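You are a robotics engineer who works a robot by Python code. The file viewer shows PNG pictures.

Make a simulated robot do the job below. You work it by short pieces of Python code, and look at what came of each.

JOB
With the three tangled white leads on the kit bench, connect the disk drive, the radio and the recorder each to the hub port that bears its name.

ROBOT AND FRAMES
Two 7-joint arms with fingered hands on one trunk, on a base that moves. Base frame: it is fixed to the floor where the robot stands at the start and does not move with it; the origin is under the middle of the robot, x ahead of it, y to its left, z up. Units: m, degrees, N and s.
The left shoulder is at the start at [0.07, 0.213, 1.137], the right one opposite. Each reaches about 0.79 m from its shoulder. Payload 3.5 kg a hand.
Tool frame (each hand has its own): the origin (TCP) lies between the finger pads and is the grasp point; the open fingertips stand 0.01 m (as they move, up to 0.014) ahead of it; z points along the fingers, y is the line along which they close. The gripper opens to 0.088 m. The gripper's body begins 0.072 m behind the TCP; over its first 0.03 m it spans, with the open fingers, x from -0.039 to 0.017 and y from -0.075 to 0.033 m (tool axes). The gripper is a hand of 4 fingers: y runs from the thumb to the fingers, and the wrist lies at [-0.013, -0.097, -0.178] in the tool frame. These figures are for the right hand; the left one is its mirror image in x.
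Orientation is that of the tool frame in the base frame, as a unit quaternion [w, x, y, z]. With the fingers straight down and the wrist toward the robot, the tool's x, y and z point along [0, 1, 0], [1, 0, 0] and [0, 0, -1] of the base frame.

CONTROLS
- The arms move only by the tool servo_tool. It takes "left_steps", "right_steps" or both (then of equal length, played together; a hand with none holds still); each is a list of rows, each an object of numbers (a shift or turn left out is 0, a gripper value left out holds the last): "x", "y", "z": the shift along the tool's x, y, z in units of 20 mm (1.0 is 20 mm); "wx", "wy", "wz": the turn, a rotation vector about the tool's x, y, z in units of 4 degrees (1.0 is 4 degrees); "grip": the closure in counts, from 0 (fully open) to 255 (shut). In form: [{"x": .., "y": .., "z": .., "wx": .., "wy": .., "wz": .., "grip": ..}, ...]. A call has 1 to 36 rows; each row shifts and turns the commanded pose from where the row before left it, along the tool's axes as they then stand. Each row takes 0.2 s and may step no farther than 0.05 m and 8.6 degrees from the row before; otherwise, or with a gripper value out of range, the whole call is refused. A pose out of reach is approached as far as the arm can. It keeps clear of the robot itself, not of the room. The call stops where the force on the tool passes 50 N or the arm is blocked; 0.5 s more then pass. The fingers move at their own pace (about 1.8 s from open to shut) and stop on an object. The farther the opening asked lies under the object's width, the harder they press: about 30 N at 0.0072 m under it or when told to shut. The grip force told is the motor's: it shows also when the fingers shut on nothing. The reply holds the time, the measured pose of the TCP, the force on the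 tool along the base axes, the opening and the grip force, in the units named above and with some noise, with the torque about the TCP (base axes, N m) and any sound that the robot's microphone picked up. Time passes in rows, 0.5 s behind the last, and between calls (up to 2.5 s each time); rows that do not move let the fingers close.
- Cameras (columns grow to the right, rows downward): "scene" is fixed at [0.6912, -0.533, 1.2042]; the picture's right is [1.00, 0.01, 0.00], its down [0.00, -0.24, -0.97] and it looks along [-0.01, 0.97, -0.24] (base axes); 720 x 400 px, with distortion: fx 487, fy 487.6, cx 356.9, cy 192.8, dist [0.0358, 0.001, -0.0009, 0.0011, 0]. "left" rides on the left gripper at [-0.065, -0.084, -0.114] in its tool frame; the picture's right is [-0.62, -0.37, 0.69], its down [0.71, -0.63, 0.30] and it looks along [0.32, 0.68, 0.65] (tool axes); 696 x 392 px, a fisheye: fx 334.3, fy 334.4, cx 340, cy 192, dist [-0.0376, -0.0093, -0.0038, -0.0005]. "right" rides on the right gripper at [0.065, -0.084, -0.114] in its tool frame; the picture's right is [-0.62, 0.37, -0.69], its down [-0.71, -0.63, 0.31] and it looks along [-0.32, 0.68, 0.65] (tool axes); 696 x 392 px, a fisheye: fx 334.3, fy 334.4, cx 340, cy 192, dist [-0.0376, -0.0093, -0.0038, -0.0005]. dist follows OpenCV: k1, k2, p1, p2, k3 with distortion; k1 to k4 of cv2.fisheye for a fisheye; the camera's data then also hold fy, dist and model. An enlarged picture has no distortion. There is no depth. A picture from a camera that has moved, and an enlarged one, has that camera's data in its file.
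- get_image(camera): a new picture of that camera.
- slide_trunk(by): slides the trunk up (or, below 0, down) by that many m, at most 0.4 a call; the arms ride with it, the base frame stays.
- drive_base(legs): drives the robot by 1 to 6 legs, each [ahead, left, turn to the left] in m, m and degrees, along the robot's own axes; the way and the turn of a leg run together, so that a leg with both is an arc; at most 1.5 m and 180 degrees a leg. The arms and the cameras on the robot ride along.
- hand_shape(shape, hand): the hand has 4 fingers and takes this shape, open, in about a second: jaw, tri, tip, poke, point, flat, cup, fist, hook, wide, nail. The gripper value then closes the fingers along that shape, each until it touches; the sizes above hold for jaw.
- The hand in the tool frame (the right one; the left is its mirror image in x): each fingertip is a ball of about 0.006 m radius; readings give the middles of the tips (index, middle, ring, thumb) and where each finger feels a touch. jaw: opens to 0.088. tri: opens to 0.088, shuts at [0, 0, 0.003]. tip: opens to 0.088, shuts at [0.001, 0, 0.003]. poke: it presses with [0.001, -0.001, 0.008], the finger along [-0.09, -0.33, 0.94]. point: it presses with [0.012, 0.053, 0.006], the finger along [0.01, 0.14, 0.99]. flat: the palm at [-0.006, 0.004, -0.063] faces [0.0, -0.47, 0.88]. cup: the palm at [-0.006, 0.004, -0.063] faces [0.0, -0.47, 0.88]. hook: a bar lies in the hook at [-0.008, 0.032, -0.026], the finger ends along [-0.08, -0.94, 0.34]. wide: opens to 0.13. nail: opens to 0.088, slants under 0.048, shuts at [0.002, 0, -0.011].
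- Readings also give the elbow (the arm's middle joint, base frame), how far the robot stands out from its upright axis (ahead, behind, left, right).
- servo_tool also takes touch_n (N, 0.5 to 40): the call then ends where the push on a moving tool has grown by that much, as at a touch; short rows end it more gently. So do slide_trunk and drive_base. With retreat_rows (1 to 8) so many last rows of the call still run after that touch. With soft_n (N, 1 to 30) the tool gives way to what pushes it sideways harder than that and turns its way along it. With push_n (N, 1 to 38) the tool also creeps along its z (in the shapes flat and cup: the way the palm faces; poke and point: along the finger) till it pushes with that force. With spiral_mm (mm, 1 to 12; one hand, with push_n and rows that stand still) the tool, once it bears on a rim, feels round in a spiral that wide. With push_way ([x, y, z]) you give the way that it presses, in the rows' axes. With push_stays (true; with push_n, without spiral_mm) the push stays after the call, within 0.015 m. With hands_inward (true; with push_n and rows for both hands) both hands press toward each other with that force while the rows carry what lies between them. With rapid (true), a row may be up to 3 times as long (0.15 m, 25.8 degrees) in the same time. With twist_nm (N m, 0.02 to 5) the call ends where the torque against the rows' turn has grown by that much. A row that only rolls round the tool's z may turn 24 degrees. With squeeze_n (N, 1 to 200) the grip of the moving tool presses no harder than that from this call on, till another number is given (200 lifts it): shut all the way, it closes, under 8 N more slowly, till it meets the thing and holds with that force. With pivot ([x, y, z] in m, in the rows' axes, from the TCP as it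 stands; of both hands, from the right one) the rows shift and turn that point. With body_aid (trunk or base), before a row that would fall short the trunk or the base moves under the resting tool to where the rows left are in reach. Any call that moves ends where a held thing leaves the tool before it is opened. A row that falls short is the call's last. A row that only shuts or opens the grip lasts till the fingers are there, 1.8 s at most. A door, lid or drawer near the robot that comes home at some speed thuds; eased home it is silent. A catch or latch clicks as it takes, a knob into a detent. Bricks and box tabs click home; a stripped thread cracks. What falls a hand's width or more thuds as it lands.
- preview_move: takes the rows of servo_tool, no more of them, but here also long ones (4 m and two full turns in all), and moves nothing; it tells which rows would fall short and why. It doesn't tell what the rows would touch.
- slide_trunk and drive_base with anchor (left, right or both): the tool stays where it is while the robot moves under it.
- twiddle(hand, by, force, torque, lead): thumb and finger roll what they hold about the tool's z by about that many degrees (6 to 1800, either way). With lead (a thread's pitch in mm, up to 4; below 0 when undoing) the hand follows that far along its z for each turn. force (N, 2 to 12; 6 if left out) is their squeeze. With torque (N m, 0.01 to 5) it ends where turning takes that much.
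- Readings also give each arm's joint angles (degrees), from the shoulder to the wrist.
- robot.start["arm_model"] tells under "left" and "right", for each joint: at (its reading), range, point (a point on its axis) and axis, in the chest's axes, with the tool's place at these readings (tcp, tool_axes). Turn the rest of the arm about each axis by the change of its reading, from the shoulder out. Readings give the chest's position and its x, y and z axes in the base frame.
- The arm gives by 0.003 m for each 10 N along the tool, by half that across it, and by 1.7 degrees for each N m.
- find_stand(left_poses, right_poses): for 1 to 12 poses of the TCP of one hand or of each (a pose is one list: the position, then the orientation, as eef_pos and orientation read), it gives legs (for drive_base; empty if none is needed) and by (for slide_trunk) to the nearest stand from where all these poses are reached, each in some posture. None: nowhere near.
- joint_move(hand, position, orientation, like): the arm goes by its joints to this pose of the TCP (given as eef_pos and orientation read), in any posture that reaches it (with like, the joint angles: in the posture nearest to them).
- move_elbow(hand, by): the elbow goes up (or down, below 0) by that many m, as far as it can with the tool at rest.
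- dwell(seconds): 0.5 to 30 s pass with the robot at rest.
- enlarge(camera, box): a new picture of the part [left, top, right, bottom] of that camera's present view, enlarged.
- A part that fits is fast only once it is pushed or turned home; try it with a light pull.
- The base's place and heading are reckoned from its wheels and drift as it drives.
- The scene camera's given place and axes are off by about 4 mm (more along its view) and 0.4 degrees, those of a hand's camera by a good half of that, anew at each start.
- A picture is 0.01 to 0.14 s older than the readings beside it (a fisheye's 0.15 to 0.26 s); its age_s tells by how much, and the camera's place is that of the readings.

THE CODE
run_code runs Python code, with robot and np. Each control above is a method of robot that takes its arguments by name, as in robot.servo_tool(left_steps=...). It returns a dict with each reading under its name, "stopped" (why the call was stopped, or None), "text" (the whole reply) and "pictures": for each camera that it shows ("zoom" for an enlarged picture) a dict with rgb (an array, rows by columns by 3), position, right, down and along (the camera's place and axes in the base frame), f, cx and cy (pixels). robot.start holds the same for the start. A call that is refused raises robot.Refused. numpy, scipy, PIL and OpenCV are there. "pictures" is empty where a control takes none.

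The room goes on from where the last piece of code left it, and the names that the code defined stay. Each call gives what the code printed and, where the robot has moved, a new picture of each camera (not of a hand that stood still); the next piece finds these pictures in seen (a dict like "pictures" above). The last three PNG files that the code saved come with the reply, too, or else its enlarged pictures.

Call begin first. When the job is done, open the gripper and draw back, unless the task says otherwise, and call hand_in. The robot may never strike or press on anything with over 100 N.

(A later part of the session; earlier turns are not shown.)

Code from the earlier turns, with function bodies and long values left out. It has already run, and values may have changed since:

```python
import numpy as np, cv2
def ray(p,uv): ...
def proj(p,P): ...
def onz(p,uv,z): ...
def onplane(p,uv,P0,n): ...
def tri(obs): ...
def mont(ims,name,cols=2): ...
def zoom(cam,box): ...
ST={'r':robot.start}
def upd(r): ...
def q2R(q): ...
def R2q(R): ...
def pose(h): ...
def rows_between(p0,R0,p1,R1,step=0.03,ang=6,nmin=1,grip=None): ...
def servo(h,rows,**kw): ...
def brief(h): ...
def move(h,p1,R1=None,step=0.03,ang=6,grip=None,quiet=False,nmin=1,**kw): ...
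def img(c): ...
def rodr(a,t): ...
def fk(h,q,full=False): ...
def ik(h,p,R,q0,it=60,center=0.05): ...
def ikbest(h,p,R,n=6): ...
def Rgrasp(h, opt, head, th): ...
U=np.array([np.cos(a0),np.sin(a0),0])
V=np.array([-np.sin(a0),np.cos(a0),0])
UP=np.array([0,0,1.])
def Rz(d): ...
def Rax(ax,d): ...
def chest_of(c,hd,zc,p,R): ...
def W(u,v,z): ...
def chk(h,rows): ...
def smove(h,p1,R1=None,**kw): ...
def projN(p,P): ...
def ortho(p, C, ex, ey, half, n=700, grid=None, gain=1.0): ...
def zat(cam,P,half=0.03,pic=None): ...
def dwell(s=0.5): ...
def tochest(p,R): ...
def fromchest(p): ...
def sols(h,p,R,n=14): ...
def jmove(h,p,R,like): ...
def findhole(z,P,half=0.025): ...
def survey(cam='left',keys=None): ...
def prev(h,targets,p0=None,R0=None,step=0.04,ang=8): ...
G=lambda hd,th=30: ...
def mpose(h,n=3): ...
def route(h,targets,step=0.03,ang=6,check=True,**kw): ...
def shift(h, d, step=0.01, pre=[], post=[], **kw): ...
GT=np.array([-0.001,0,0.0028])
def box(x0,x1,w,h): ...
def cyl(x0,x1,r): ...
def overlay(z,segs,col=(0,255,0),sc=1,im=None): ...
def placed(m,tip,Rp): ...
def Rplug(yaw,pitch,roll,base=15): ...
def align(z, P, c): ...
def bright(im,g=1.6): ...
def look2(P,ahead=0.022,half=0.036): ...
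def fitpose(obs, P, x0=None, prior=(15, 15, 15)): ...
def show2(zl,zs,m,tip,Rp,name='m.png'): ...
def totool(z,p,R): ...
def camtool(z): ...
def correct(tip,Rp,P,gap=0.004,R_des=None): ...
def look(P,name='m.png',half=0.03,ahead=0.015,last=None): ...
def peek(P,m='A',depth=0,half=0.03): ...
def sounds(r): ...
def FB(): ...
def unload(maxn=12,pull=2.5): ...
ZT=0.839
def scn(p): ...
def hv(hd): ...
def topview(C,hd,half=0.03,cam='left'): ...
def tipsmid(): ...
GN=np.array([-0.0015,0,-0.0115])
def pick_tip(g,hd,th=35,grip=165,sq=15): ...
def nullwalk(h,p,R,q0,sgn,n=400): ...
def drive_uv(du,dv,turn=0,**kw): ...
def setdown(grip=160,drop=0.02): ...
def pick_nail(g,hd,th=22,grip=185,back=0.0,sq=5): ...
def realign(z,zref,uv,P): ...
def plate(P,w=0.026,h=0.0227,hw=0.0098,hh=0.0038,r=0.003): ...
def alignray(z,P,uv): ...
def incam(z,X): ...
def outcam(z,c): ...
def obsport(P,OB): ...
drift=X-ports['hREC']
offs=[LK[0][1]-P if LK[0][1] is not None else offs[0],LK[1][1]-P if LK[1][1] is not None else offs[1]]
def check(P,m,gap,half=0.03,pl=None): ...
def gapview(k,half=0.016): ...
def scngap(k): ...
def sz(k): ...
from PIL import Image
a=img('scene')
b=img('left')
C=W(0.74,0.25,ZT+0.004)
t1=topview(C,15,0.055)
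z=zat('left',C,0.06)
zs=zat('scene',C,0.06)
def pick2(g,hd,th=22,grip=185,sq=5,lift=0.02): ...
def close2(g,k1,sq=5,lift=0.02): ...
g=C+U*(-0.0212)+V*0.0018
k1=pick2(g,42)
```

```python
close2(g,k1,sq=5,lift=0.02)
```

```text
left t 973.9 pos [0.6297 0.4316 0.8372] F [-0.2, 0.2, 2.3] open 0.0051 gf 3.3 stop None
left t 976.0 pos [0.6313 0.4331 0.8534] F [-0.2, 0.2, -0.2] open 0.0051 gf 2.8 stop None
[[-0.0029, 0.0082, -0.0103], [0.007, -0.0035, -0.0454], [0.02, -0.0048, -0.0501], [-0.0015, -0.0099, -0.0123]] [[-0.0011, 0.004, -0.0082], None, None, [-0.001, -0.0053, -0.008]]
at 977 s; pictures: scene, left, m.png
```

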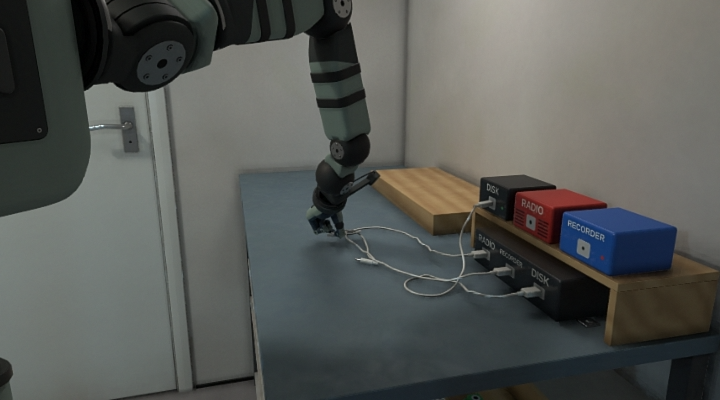

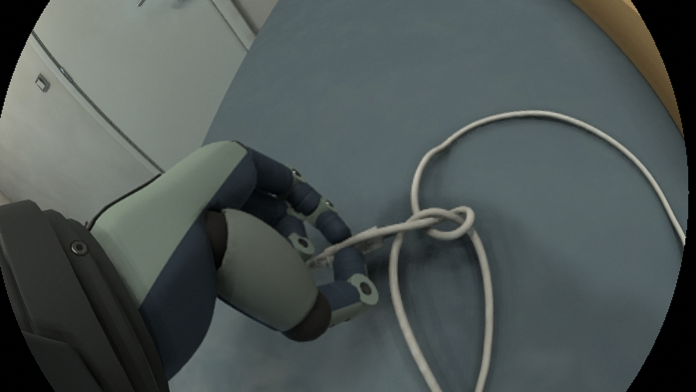

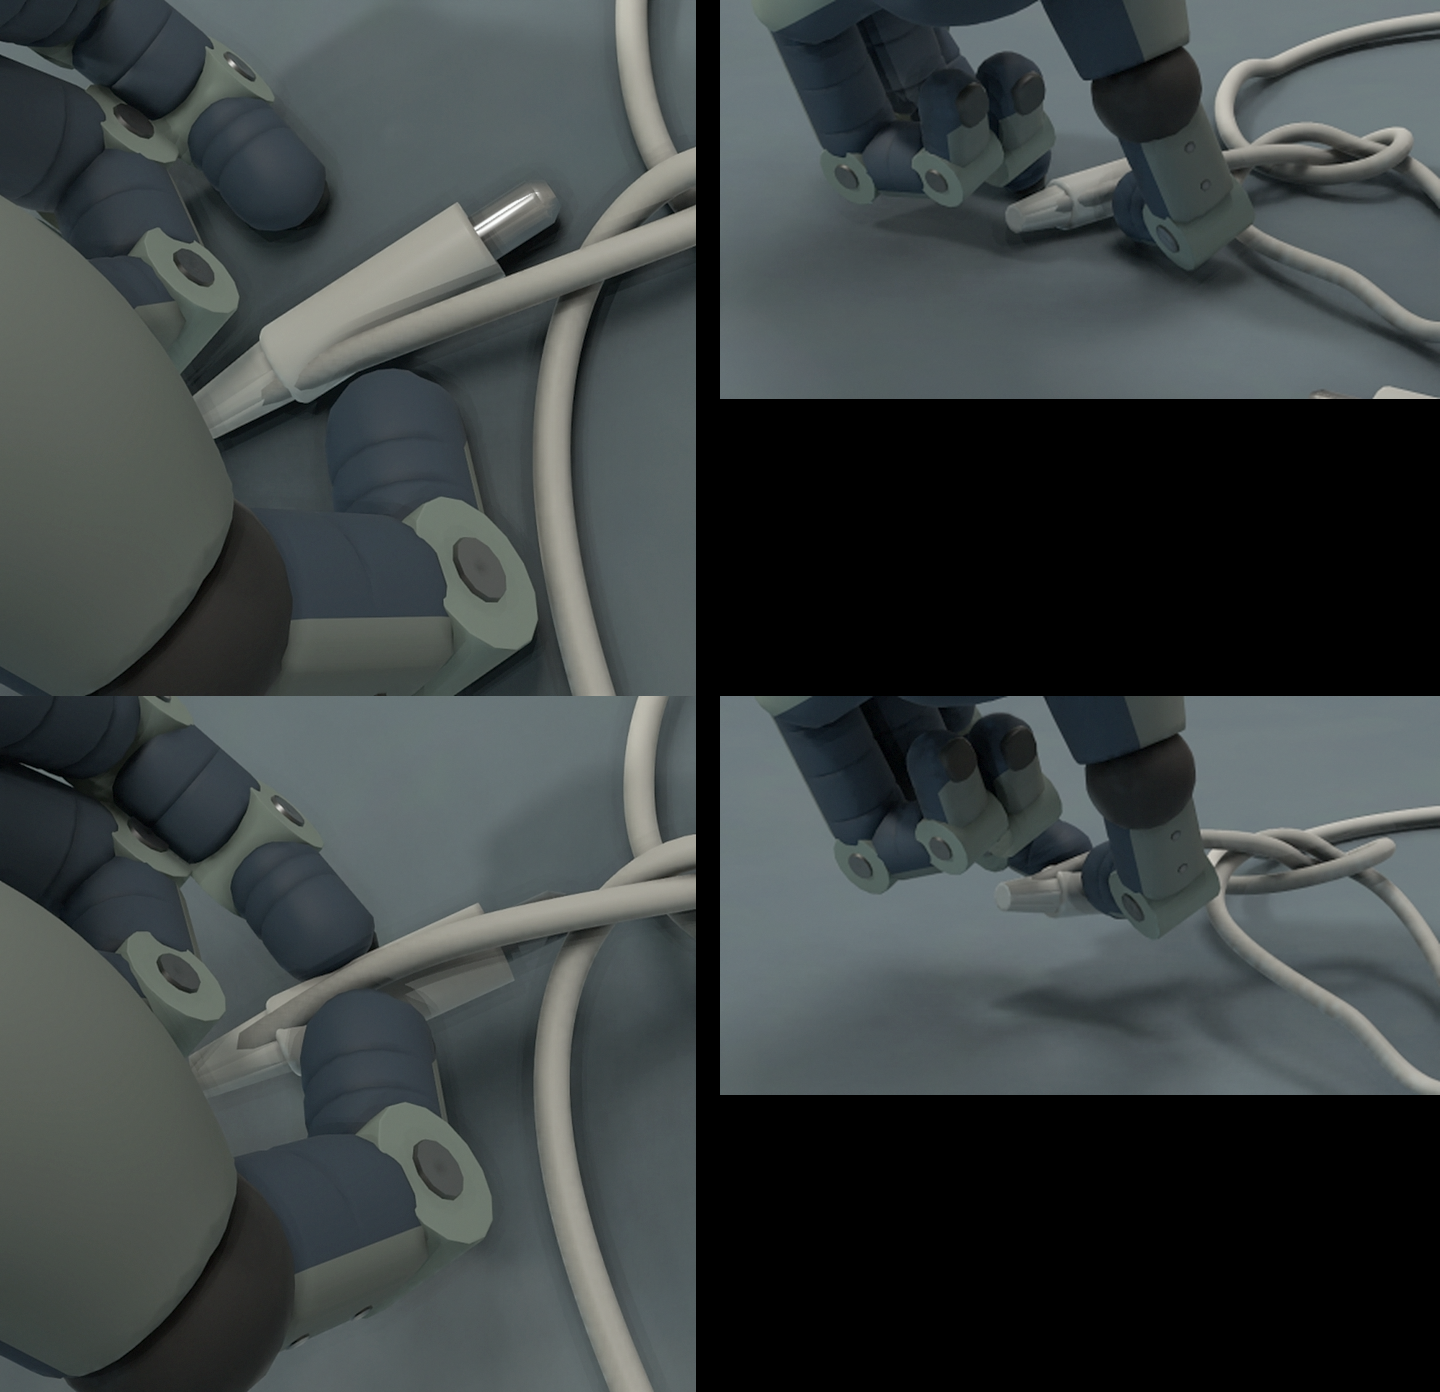

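```python
r=shift('left',[0,0,-0.02],step=0.0008,touch_n=2.0); brief('left')
shift('left',[0,0,0.0006]); servo('left',[{'grip':180}]); shift('left',[0,0,0.05],step=0.008)
route('left',[(W(0.735,0.235,0.92),G(30,22))],step=0.015)
C=W(0.74,0.25,ZT+0.004)
t1=topview(C,15,0.055); zs=zat('scene',C,0.06)
mont([t1,bright(zs['rgb'],1.4)],'m.png')
```

```text
left t 984.8 pos [0.6313 0.4314 0.838 ] F [-0.1, 0.1, 0.4] open 0.0047 gf 3.3 stop stopped in row 26 (left hand): the force on the tool changed by as much as was asked; the commanded pose now lies on the row's line, as far along as the tool got
[2] every row is in reach
left t 990.9 pos [0.6497 0.4152 0.9219] F [0.1, -0.7, -1.1] open 0.026 gf 0.1 stop None
  err [ 0.6 -2.   1.9] 0.31 [146.2, 53.9, -59.8, 113.1, 24.8, 20.3, 87.6]
at 992 s; pictures: scene, left, m.png
```

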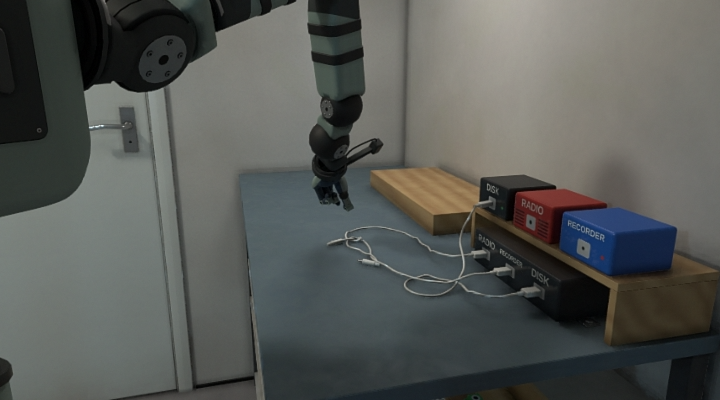

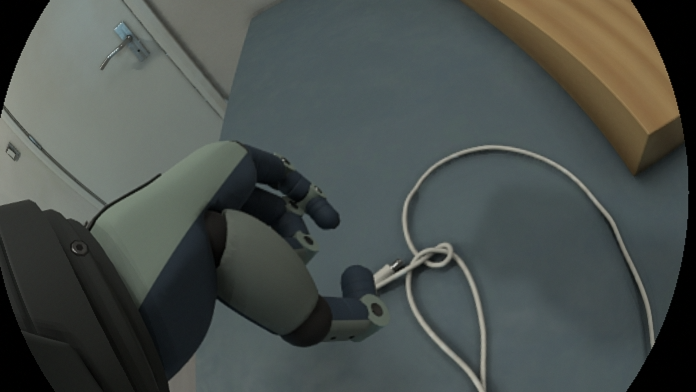

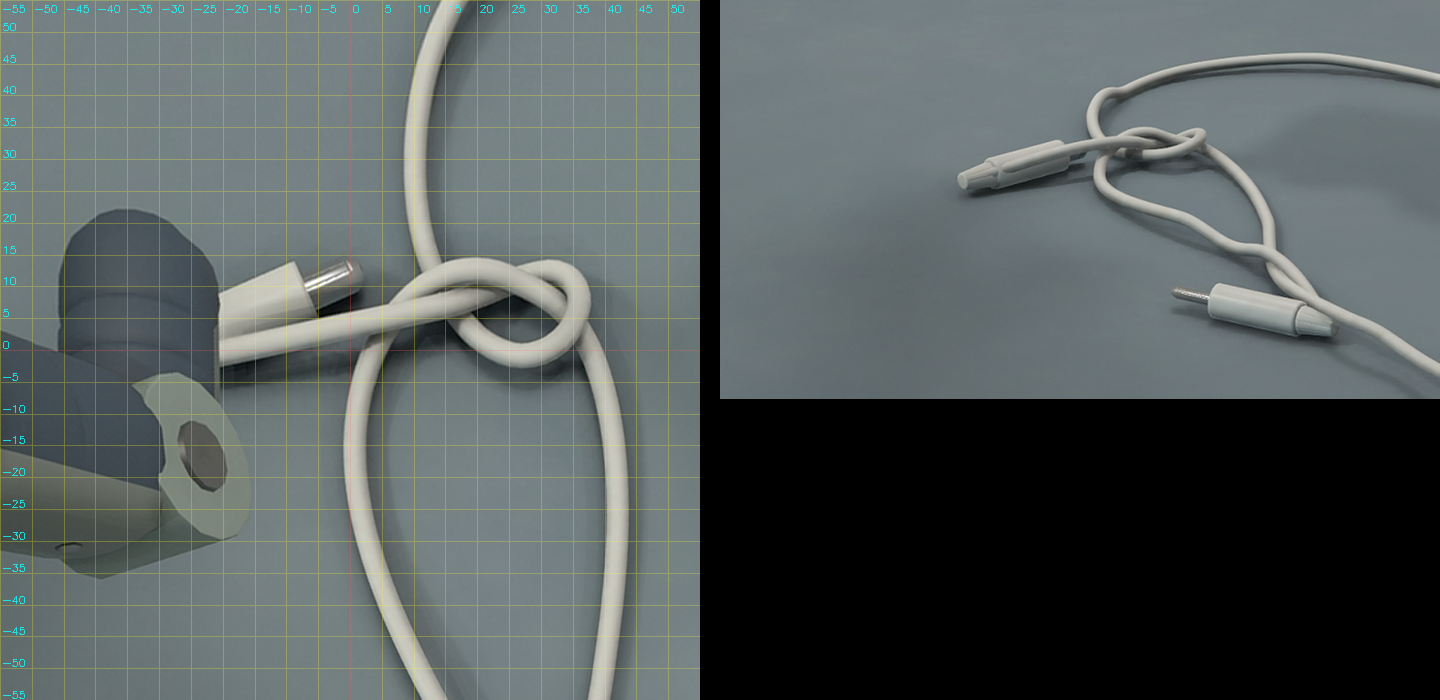

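```python
upd(robot.hand_shape(shape='tip',hand='left')); servo('left',[{'grip':160}])
g=C+U*0.024+V*0.0055
R=G(15,15); t=np.array([g[0],g[1],0.866])-R@GT
route('left',[(t+UP*0.02,R),(t,R)],step=0.015)
p,_=pose('left'); shift('left',[t[0]-p[0],t[1]-p[1],-0.008])
r=shift('left',[0,0,-0.016],step=0.0008,touch_n=2.5); brief('left')
k1=[bright(zat('left',g,0.04)['rgb'],1.3),bright(zat('scene',g+UP*0.008,0.04)['rgb'],1.3)]
mont(k1,'m.png')
```

```text
[3, 4] every row is in reach
left t 1000.2 pos [0.6696 0.4456 0.869 ] F [0.1, 0.3, -1.1] open 0.0341 gf 0.0 stop None
  err [-0.6  1.5  0.6] 0.2 [140.1, 63.9, -57.9, 98.7, 15.0, 19.5, 65.5]
left t 1004.8 pos [0.6695 0.4468 0.8496] F [0.0, 0.3, 0.3] open 0.0346 gf 0.1 stop stopped in row 16 (left hand): the force on the tool changed by as much as was asked; the commanded pose now lies on the row's line, as far along as the tool got
at 1006 s; pictures: scene, left, m.png
```

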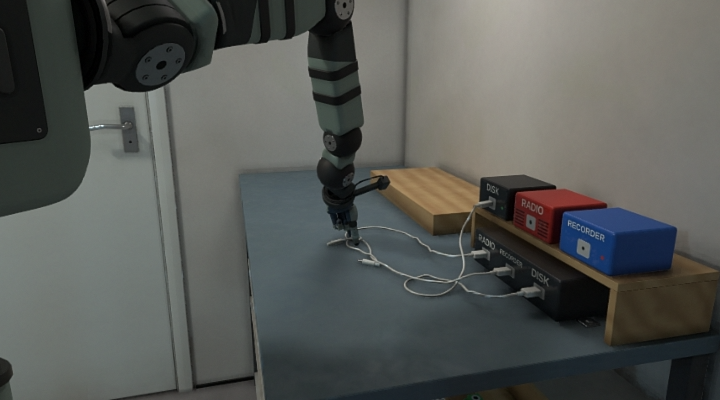

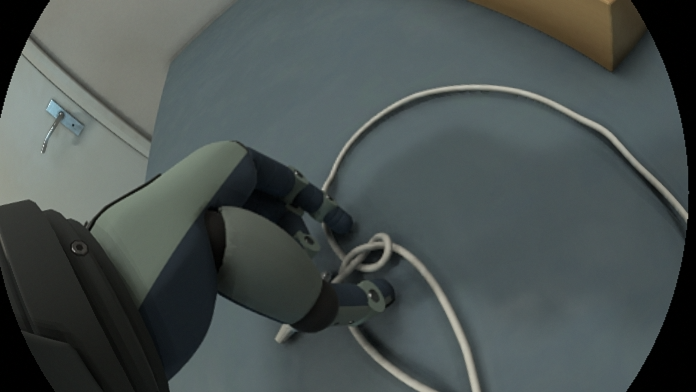

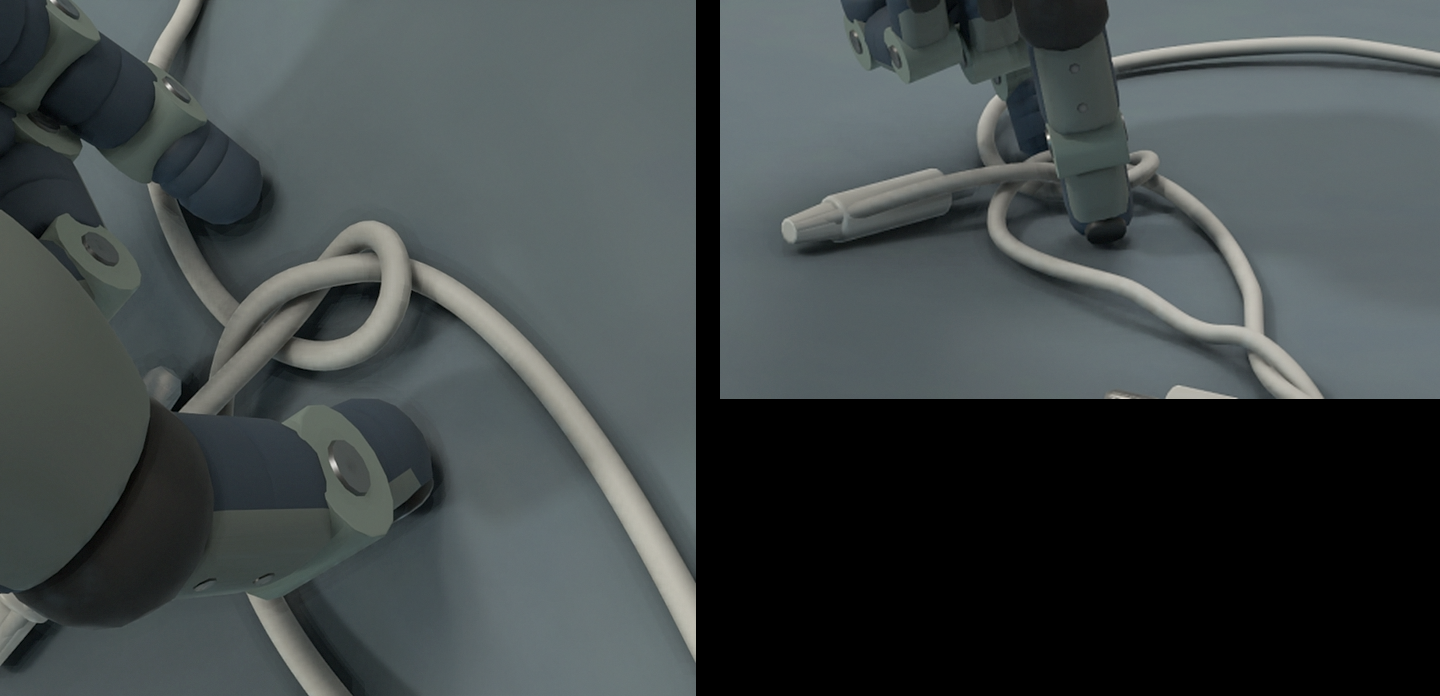

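```python
shift('left',[0,0,0.0005])
r=servo('left',[{'grip':255}]+[{}]*5,squeeze_n=4); brief('left')
shift('left',[0,0,0.02],step=0.005); dwell(); brief('left'); print(ST['r']['left_fingertips'],ST['r'].get('left_touch'))
k1=[bright(zat('left',g+UP*0.02,0.05)['rgb'],1.3),bright(zat('scene',g+UP*0.02,0.06)['rgb'],1.3)]
shift('left',[0,0,0.05],step=0.006); dwell(1.0); brief('left')
mont(k1+[bright(zat('left',g+UP*0.06,0.07)['rgb'],1.3),bright(zat('scene',g+UP*0.04,0.08)['rgb'],1.3)],'m.png')
```

```text
left t 1011.2 pos [0.6693 0.4451 0.852 ] F [-0.3, 0.1, 3.1] open 0.0 gf 4.2 stop None
left t 1013.2 pos [0.6701 0.4438 0.8702] F [-0.4, 0.3, 0.8] open 0.0 gf 3.6 stop None
[[-0.0016, 0.0044, 0.0035], [0.0068, -0.0017, -0.0472], [0.021, -0.0045, -0.052], [-0.0002, -0.0079, 0.004]] None
left t 1017.3 pos [0.6697 0.4458 0.9193] F [0.5, 0.0, -1.1] open 0.0 gf 3.8 stop None
at 1018 s; pictures: scene, left, m.png
```

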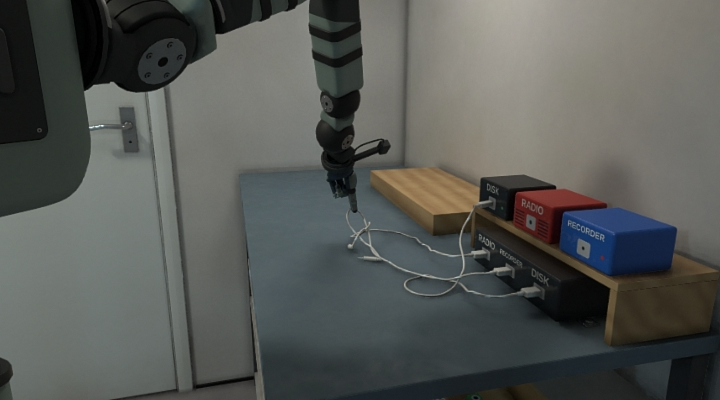

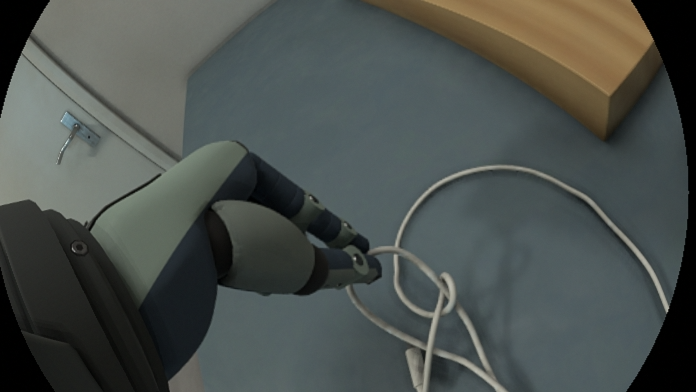

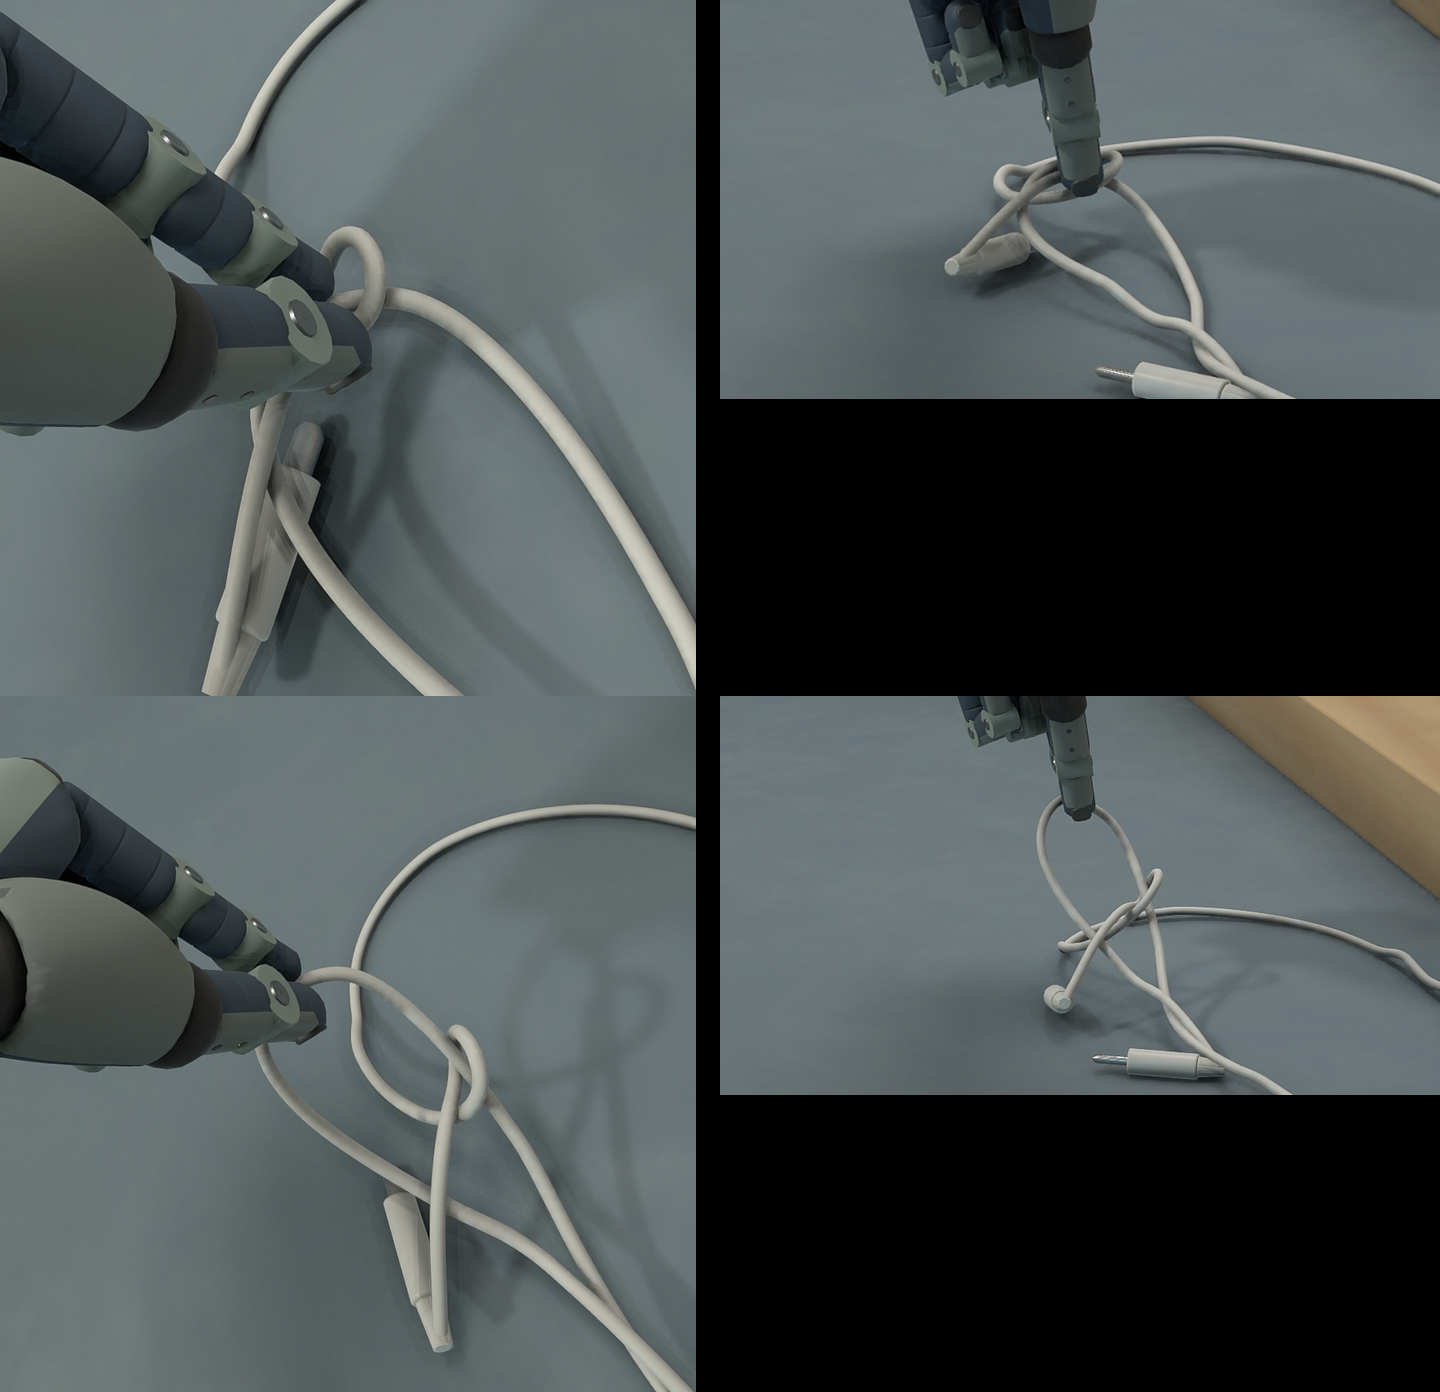

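```python
ims=[]
for k in range(2):
    shift('left',UP*0.03-V*0.005,step=0.005,touch_n=3); dwell(1.0); brief('left')
    p,_=pose('left'); c=np.array([p[0],p[1],0.88])-V*0.03
    ims+=[bright(zat('left',c,0.08)['rgb'],1.3),bright(zat('scene',c+UP*0.02,0.10)['rgb'],1.3)]
mont(ims,'m.png')
```

```text
left t 1023.0 pos [0.6691 0.4406 0.9499] F [-0.3, -0.4, 0.1] open 0.0 gf 3.8 stop None
left t 1026.8 pos [0.6705 0.4344 0.9798] F [0.1, -0.4, 0.4] open 0.0 gf 3.7 stop None
at 1028 s; pictures: scene, left, m.png
```

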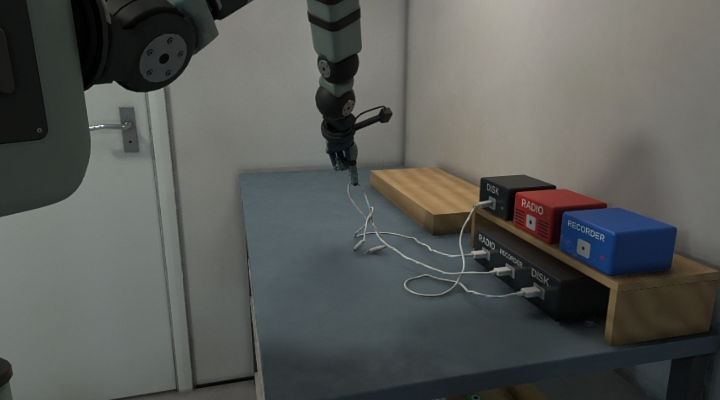

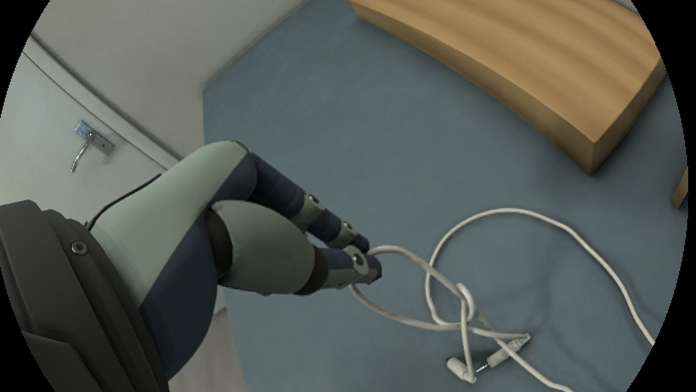

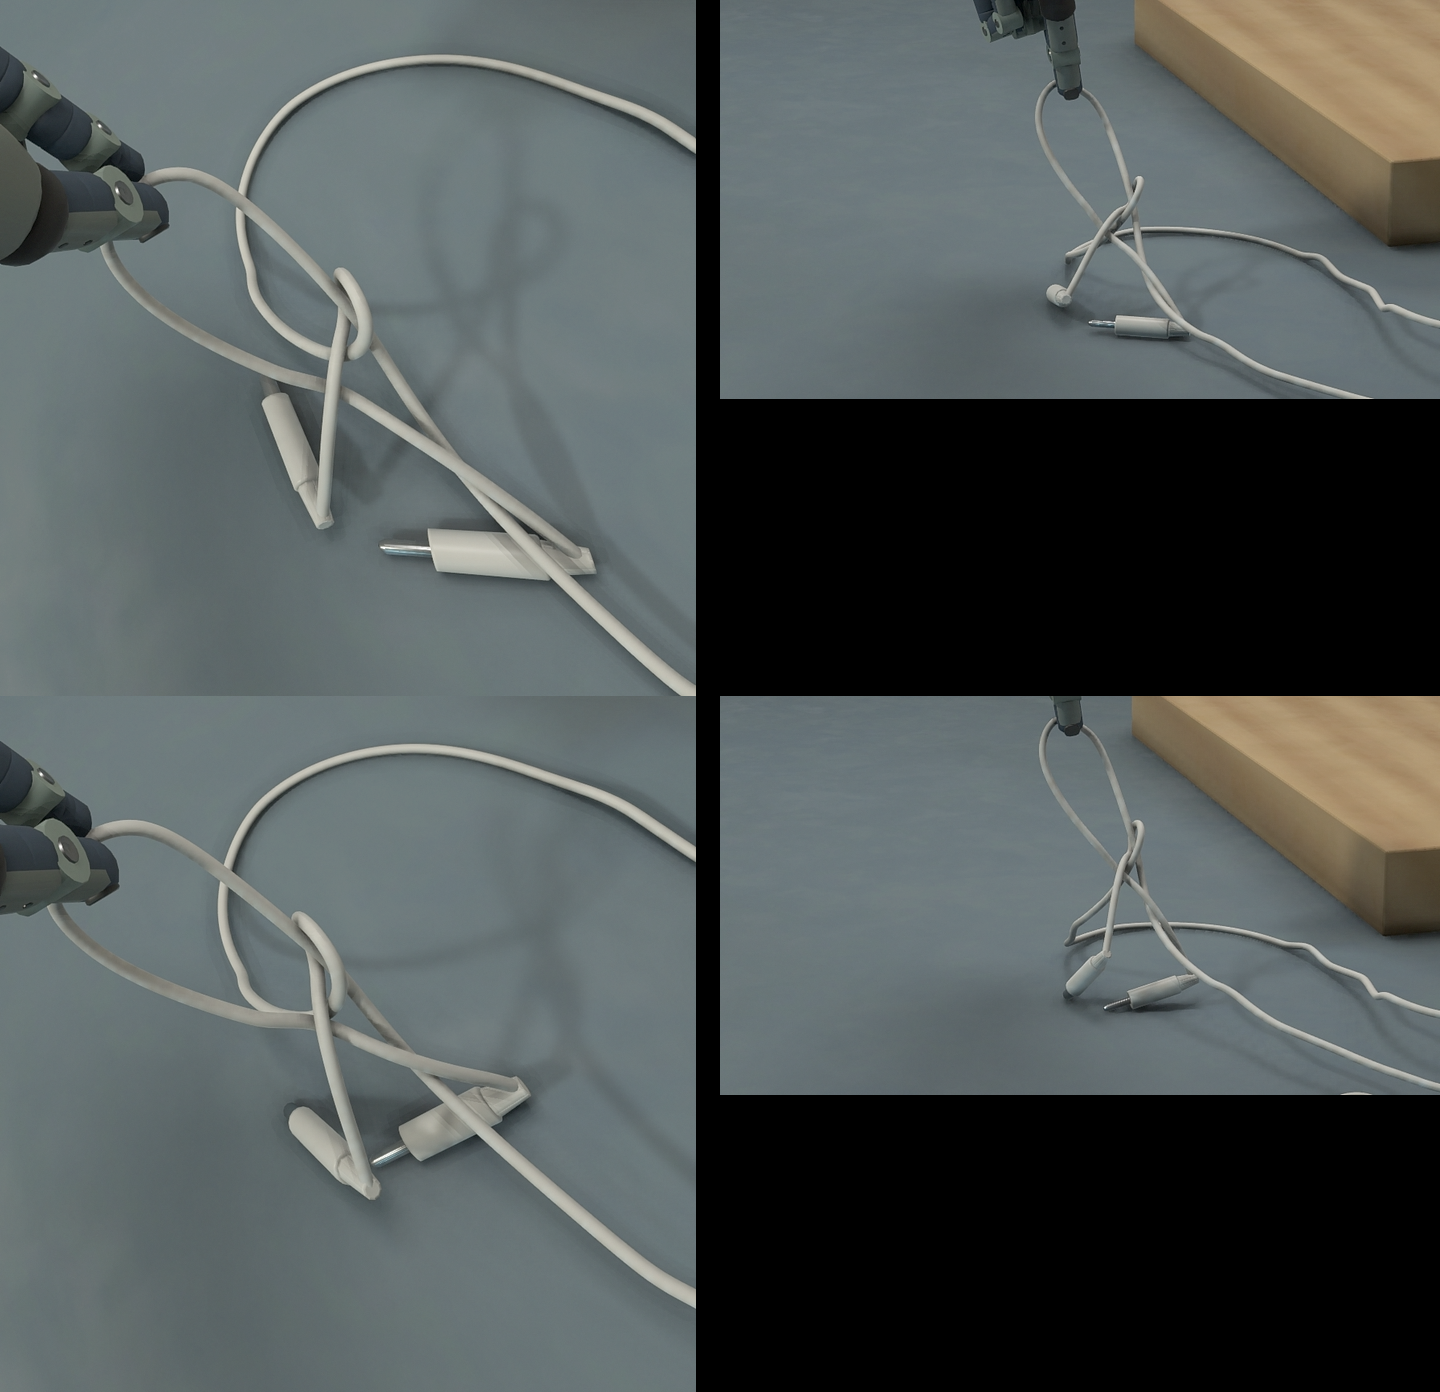

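```python
ims=[]
for k in range(2):
    shift('left',UP*0.025-V*0.018+U*0.004,step=0.005,touch_n=2.5); dwell(1.5); brief('left')
    p,_=pose('left'); c=np.array([p[0],p[1],0.91])-V*0.02
    ims+=[bright(zat('left',c,0.08)['rgb'],1.3),bright(zat('scene',c+UP*0.025,0.11)['rgb'],1.3)]
mont(ims,'m.png')
```

```text
left t 1033.3 pos [0.6794 0.4189 1.0046] F [-0.1, 0.2, -0.5] open 0.0 gf 4.2 stop None
left t 1037.6 pos [0.6885 0.4024 1.0287] F [-0.6, -0.4, -1.1] open 0.0 gf 3.7 stop None
at 1038 s; pictures: scene, left, m.png
```

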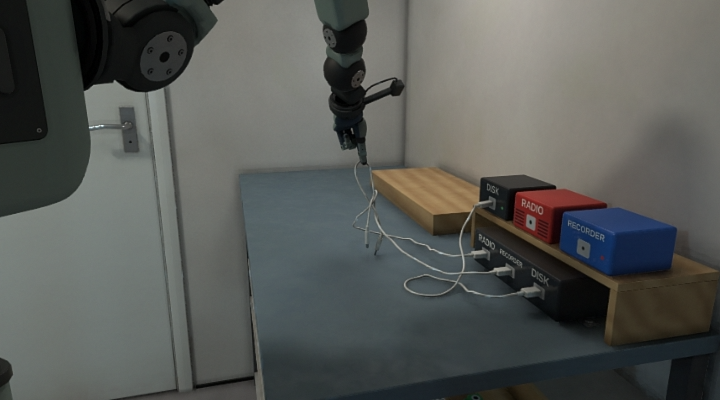

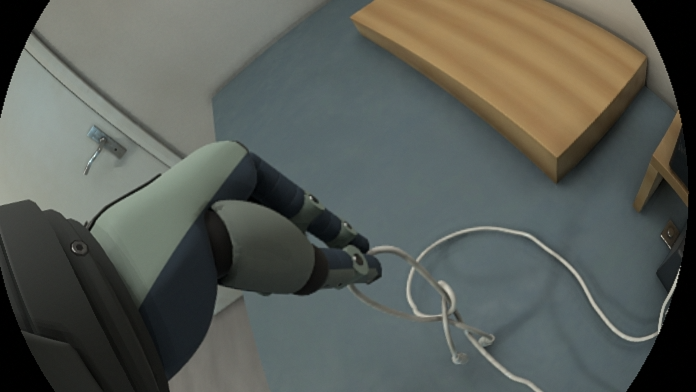

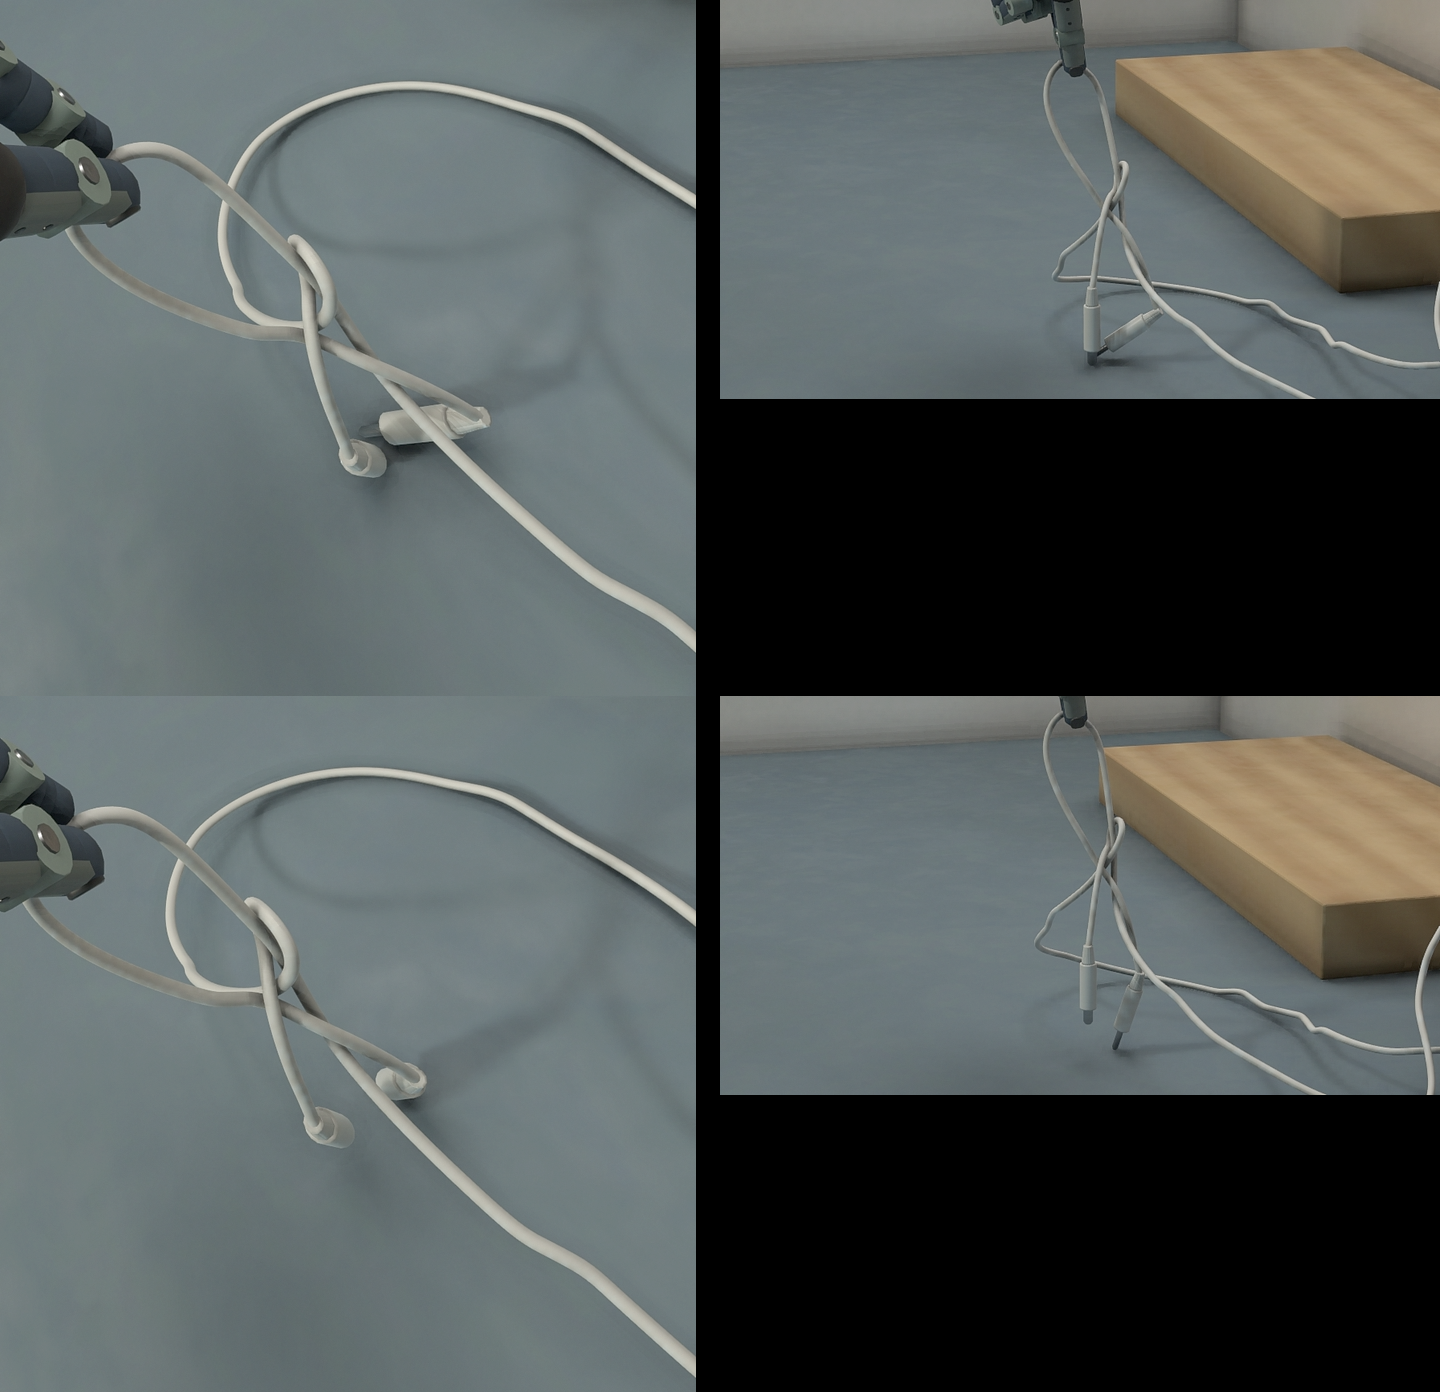

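```python
R=G(15,15)
route('left',[(W(0.735,0.085,1.035),R)],step=0.008,touch_n=3)
dwell(2)
c=W(0.745,0.06,0.91)
ims=[bright(zat('left',c,0.08)['rgb'],1.3),bright(zat('scene',c+UP*0.02,0.12)['rgb'],1.3)]
mont(ims,'m.png')
```

```text
[4] every row is in reach
left t 1047.9 pos [0.6894 0.2726 1.0387] F [-0.1, -0.5, 0.1] open 0.0 gf 4.4 stop None
  err [1.4 0.3 3.7] 0.62 [146.8, 13.8, -55.6, 137.3, 14.3, 7.0, 86.5]
at 1051 s; pictures: scene, left, m.png
```

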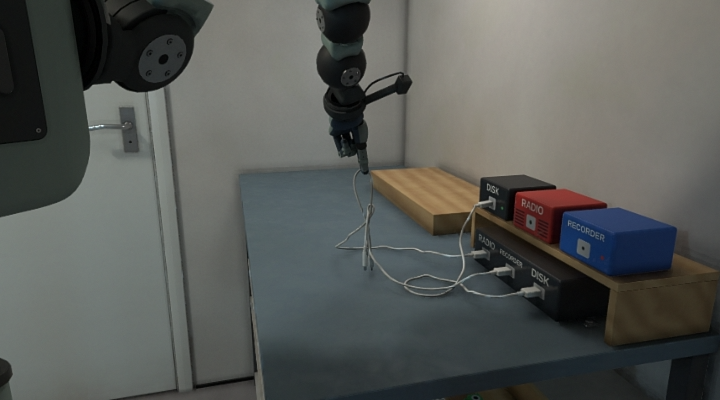

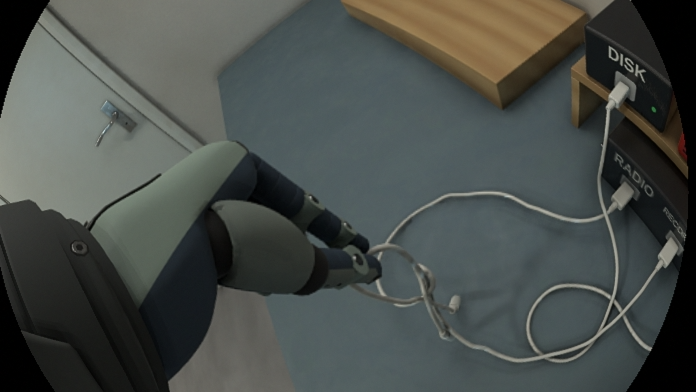

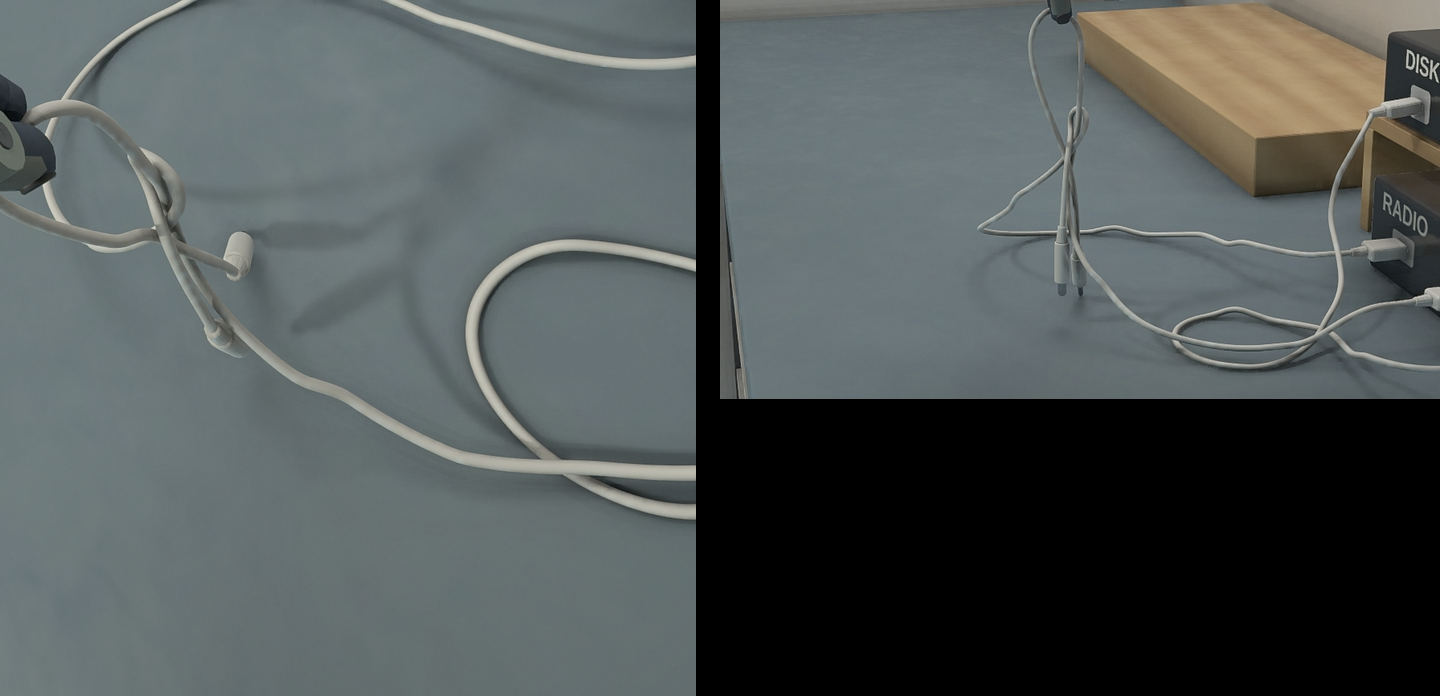

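```python
d=U*np.cos(np.radians(118))+V*np.sin(np.radians(118))
p0=W(0.735,0.085,0)
route('left',[(p0+UP*1.008,R),(p0+d*0.02+UP*0.998,R),(p0+d*0.06+UP*0.962,R)],step=0.005,touch_n=3)
c=W(0.735,0.09,0.87)
ims=[bright(zat('left',c,0.08)['rgb'],1.3),bright(zat('scene',c+UP*0.03,0.12)['rgb'],1.3)]
mont(ims,'m.png')
```

```text
[1, 2, 4] every row is in reach
left t 1059.2 pos [0.6472 0.3162 0.9583] F [-0.1, -0.1, -0.4] open 0.0 gf 4.7 stop None
  err [ 0.2 -0.  -3.7] 0.25 [136.0, 32.4, -56.8, 133.9, 12.0, 25.0, 85.0]
at 1060 s; pictures: scene, left, m.png
```

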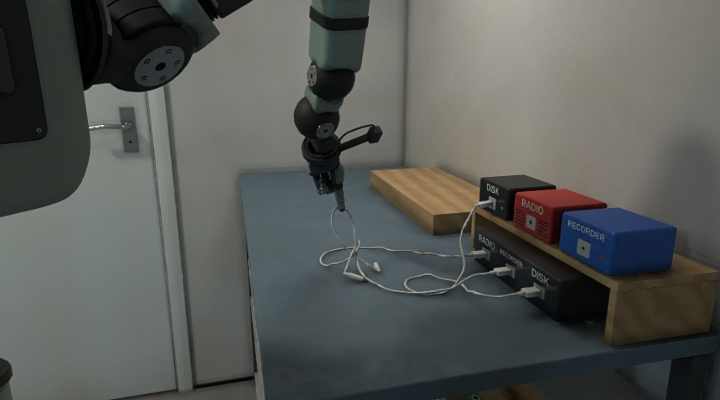

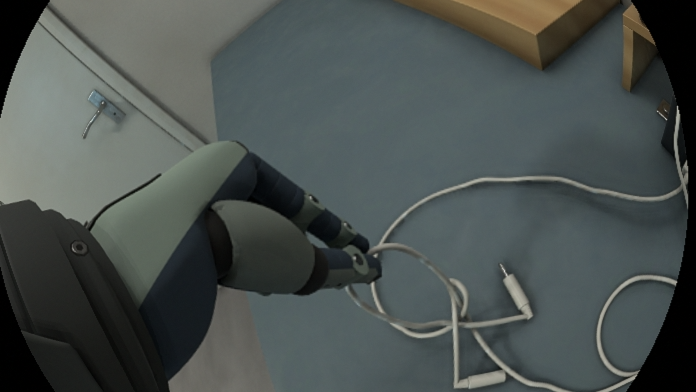

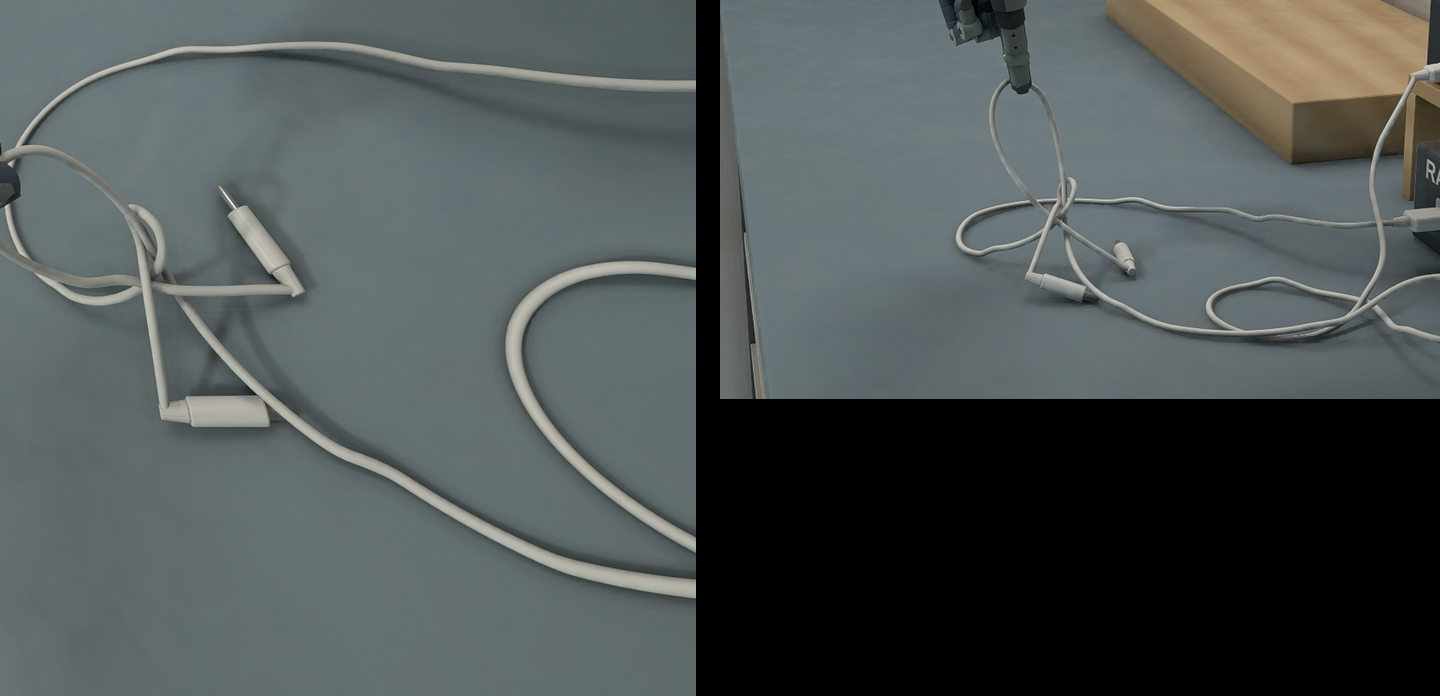

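```python
d2=U*np.cos(np.radians(135))+V*np.sin(np.radians(135))
p1=p0+d*0.06
route('left',[(p1+d2*0.035+UP*0.925,R),(p1+d2*0.06+UP*0.89,R),(p1+d2*0.07+UP*0.858,R)],step=0.005,touch_n=3)
c=W(0.72,0.11,0.85)
ims=[bright(zat('left',c,0.08)['rgb'],1.3),bright(zat('scene',c+UP*0.02,0.12)['rgb'],1.3)]
mont(ims,'m.png')
```

```text
[2, 4, 5] every row is in reach
left t 1069.2 pos [0.5855 0.3508 0.8601] F [0.2, -0.1, -0.5] open 0.0 gf 4.0 stop None
  err [-0.9 -0.4  2.1] 0.38 [123.4, 58.3, -48.1, 123.8, 15.6, 42.2, 81.6]
at 1070 s; pictures: scene, left, m.png
```

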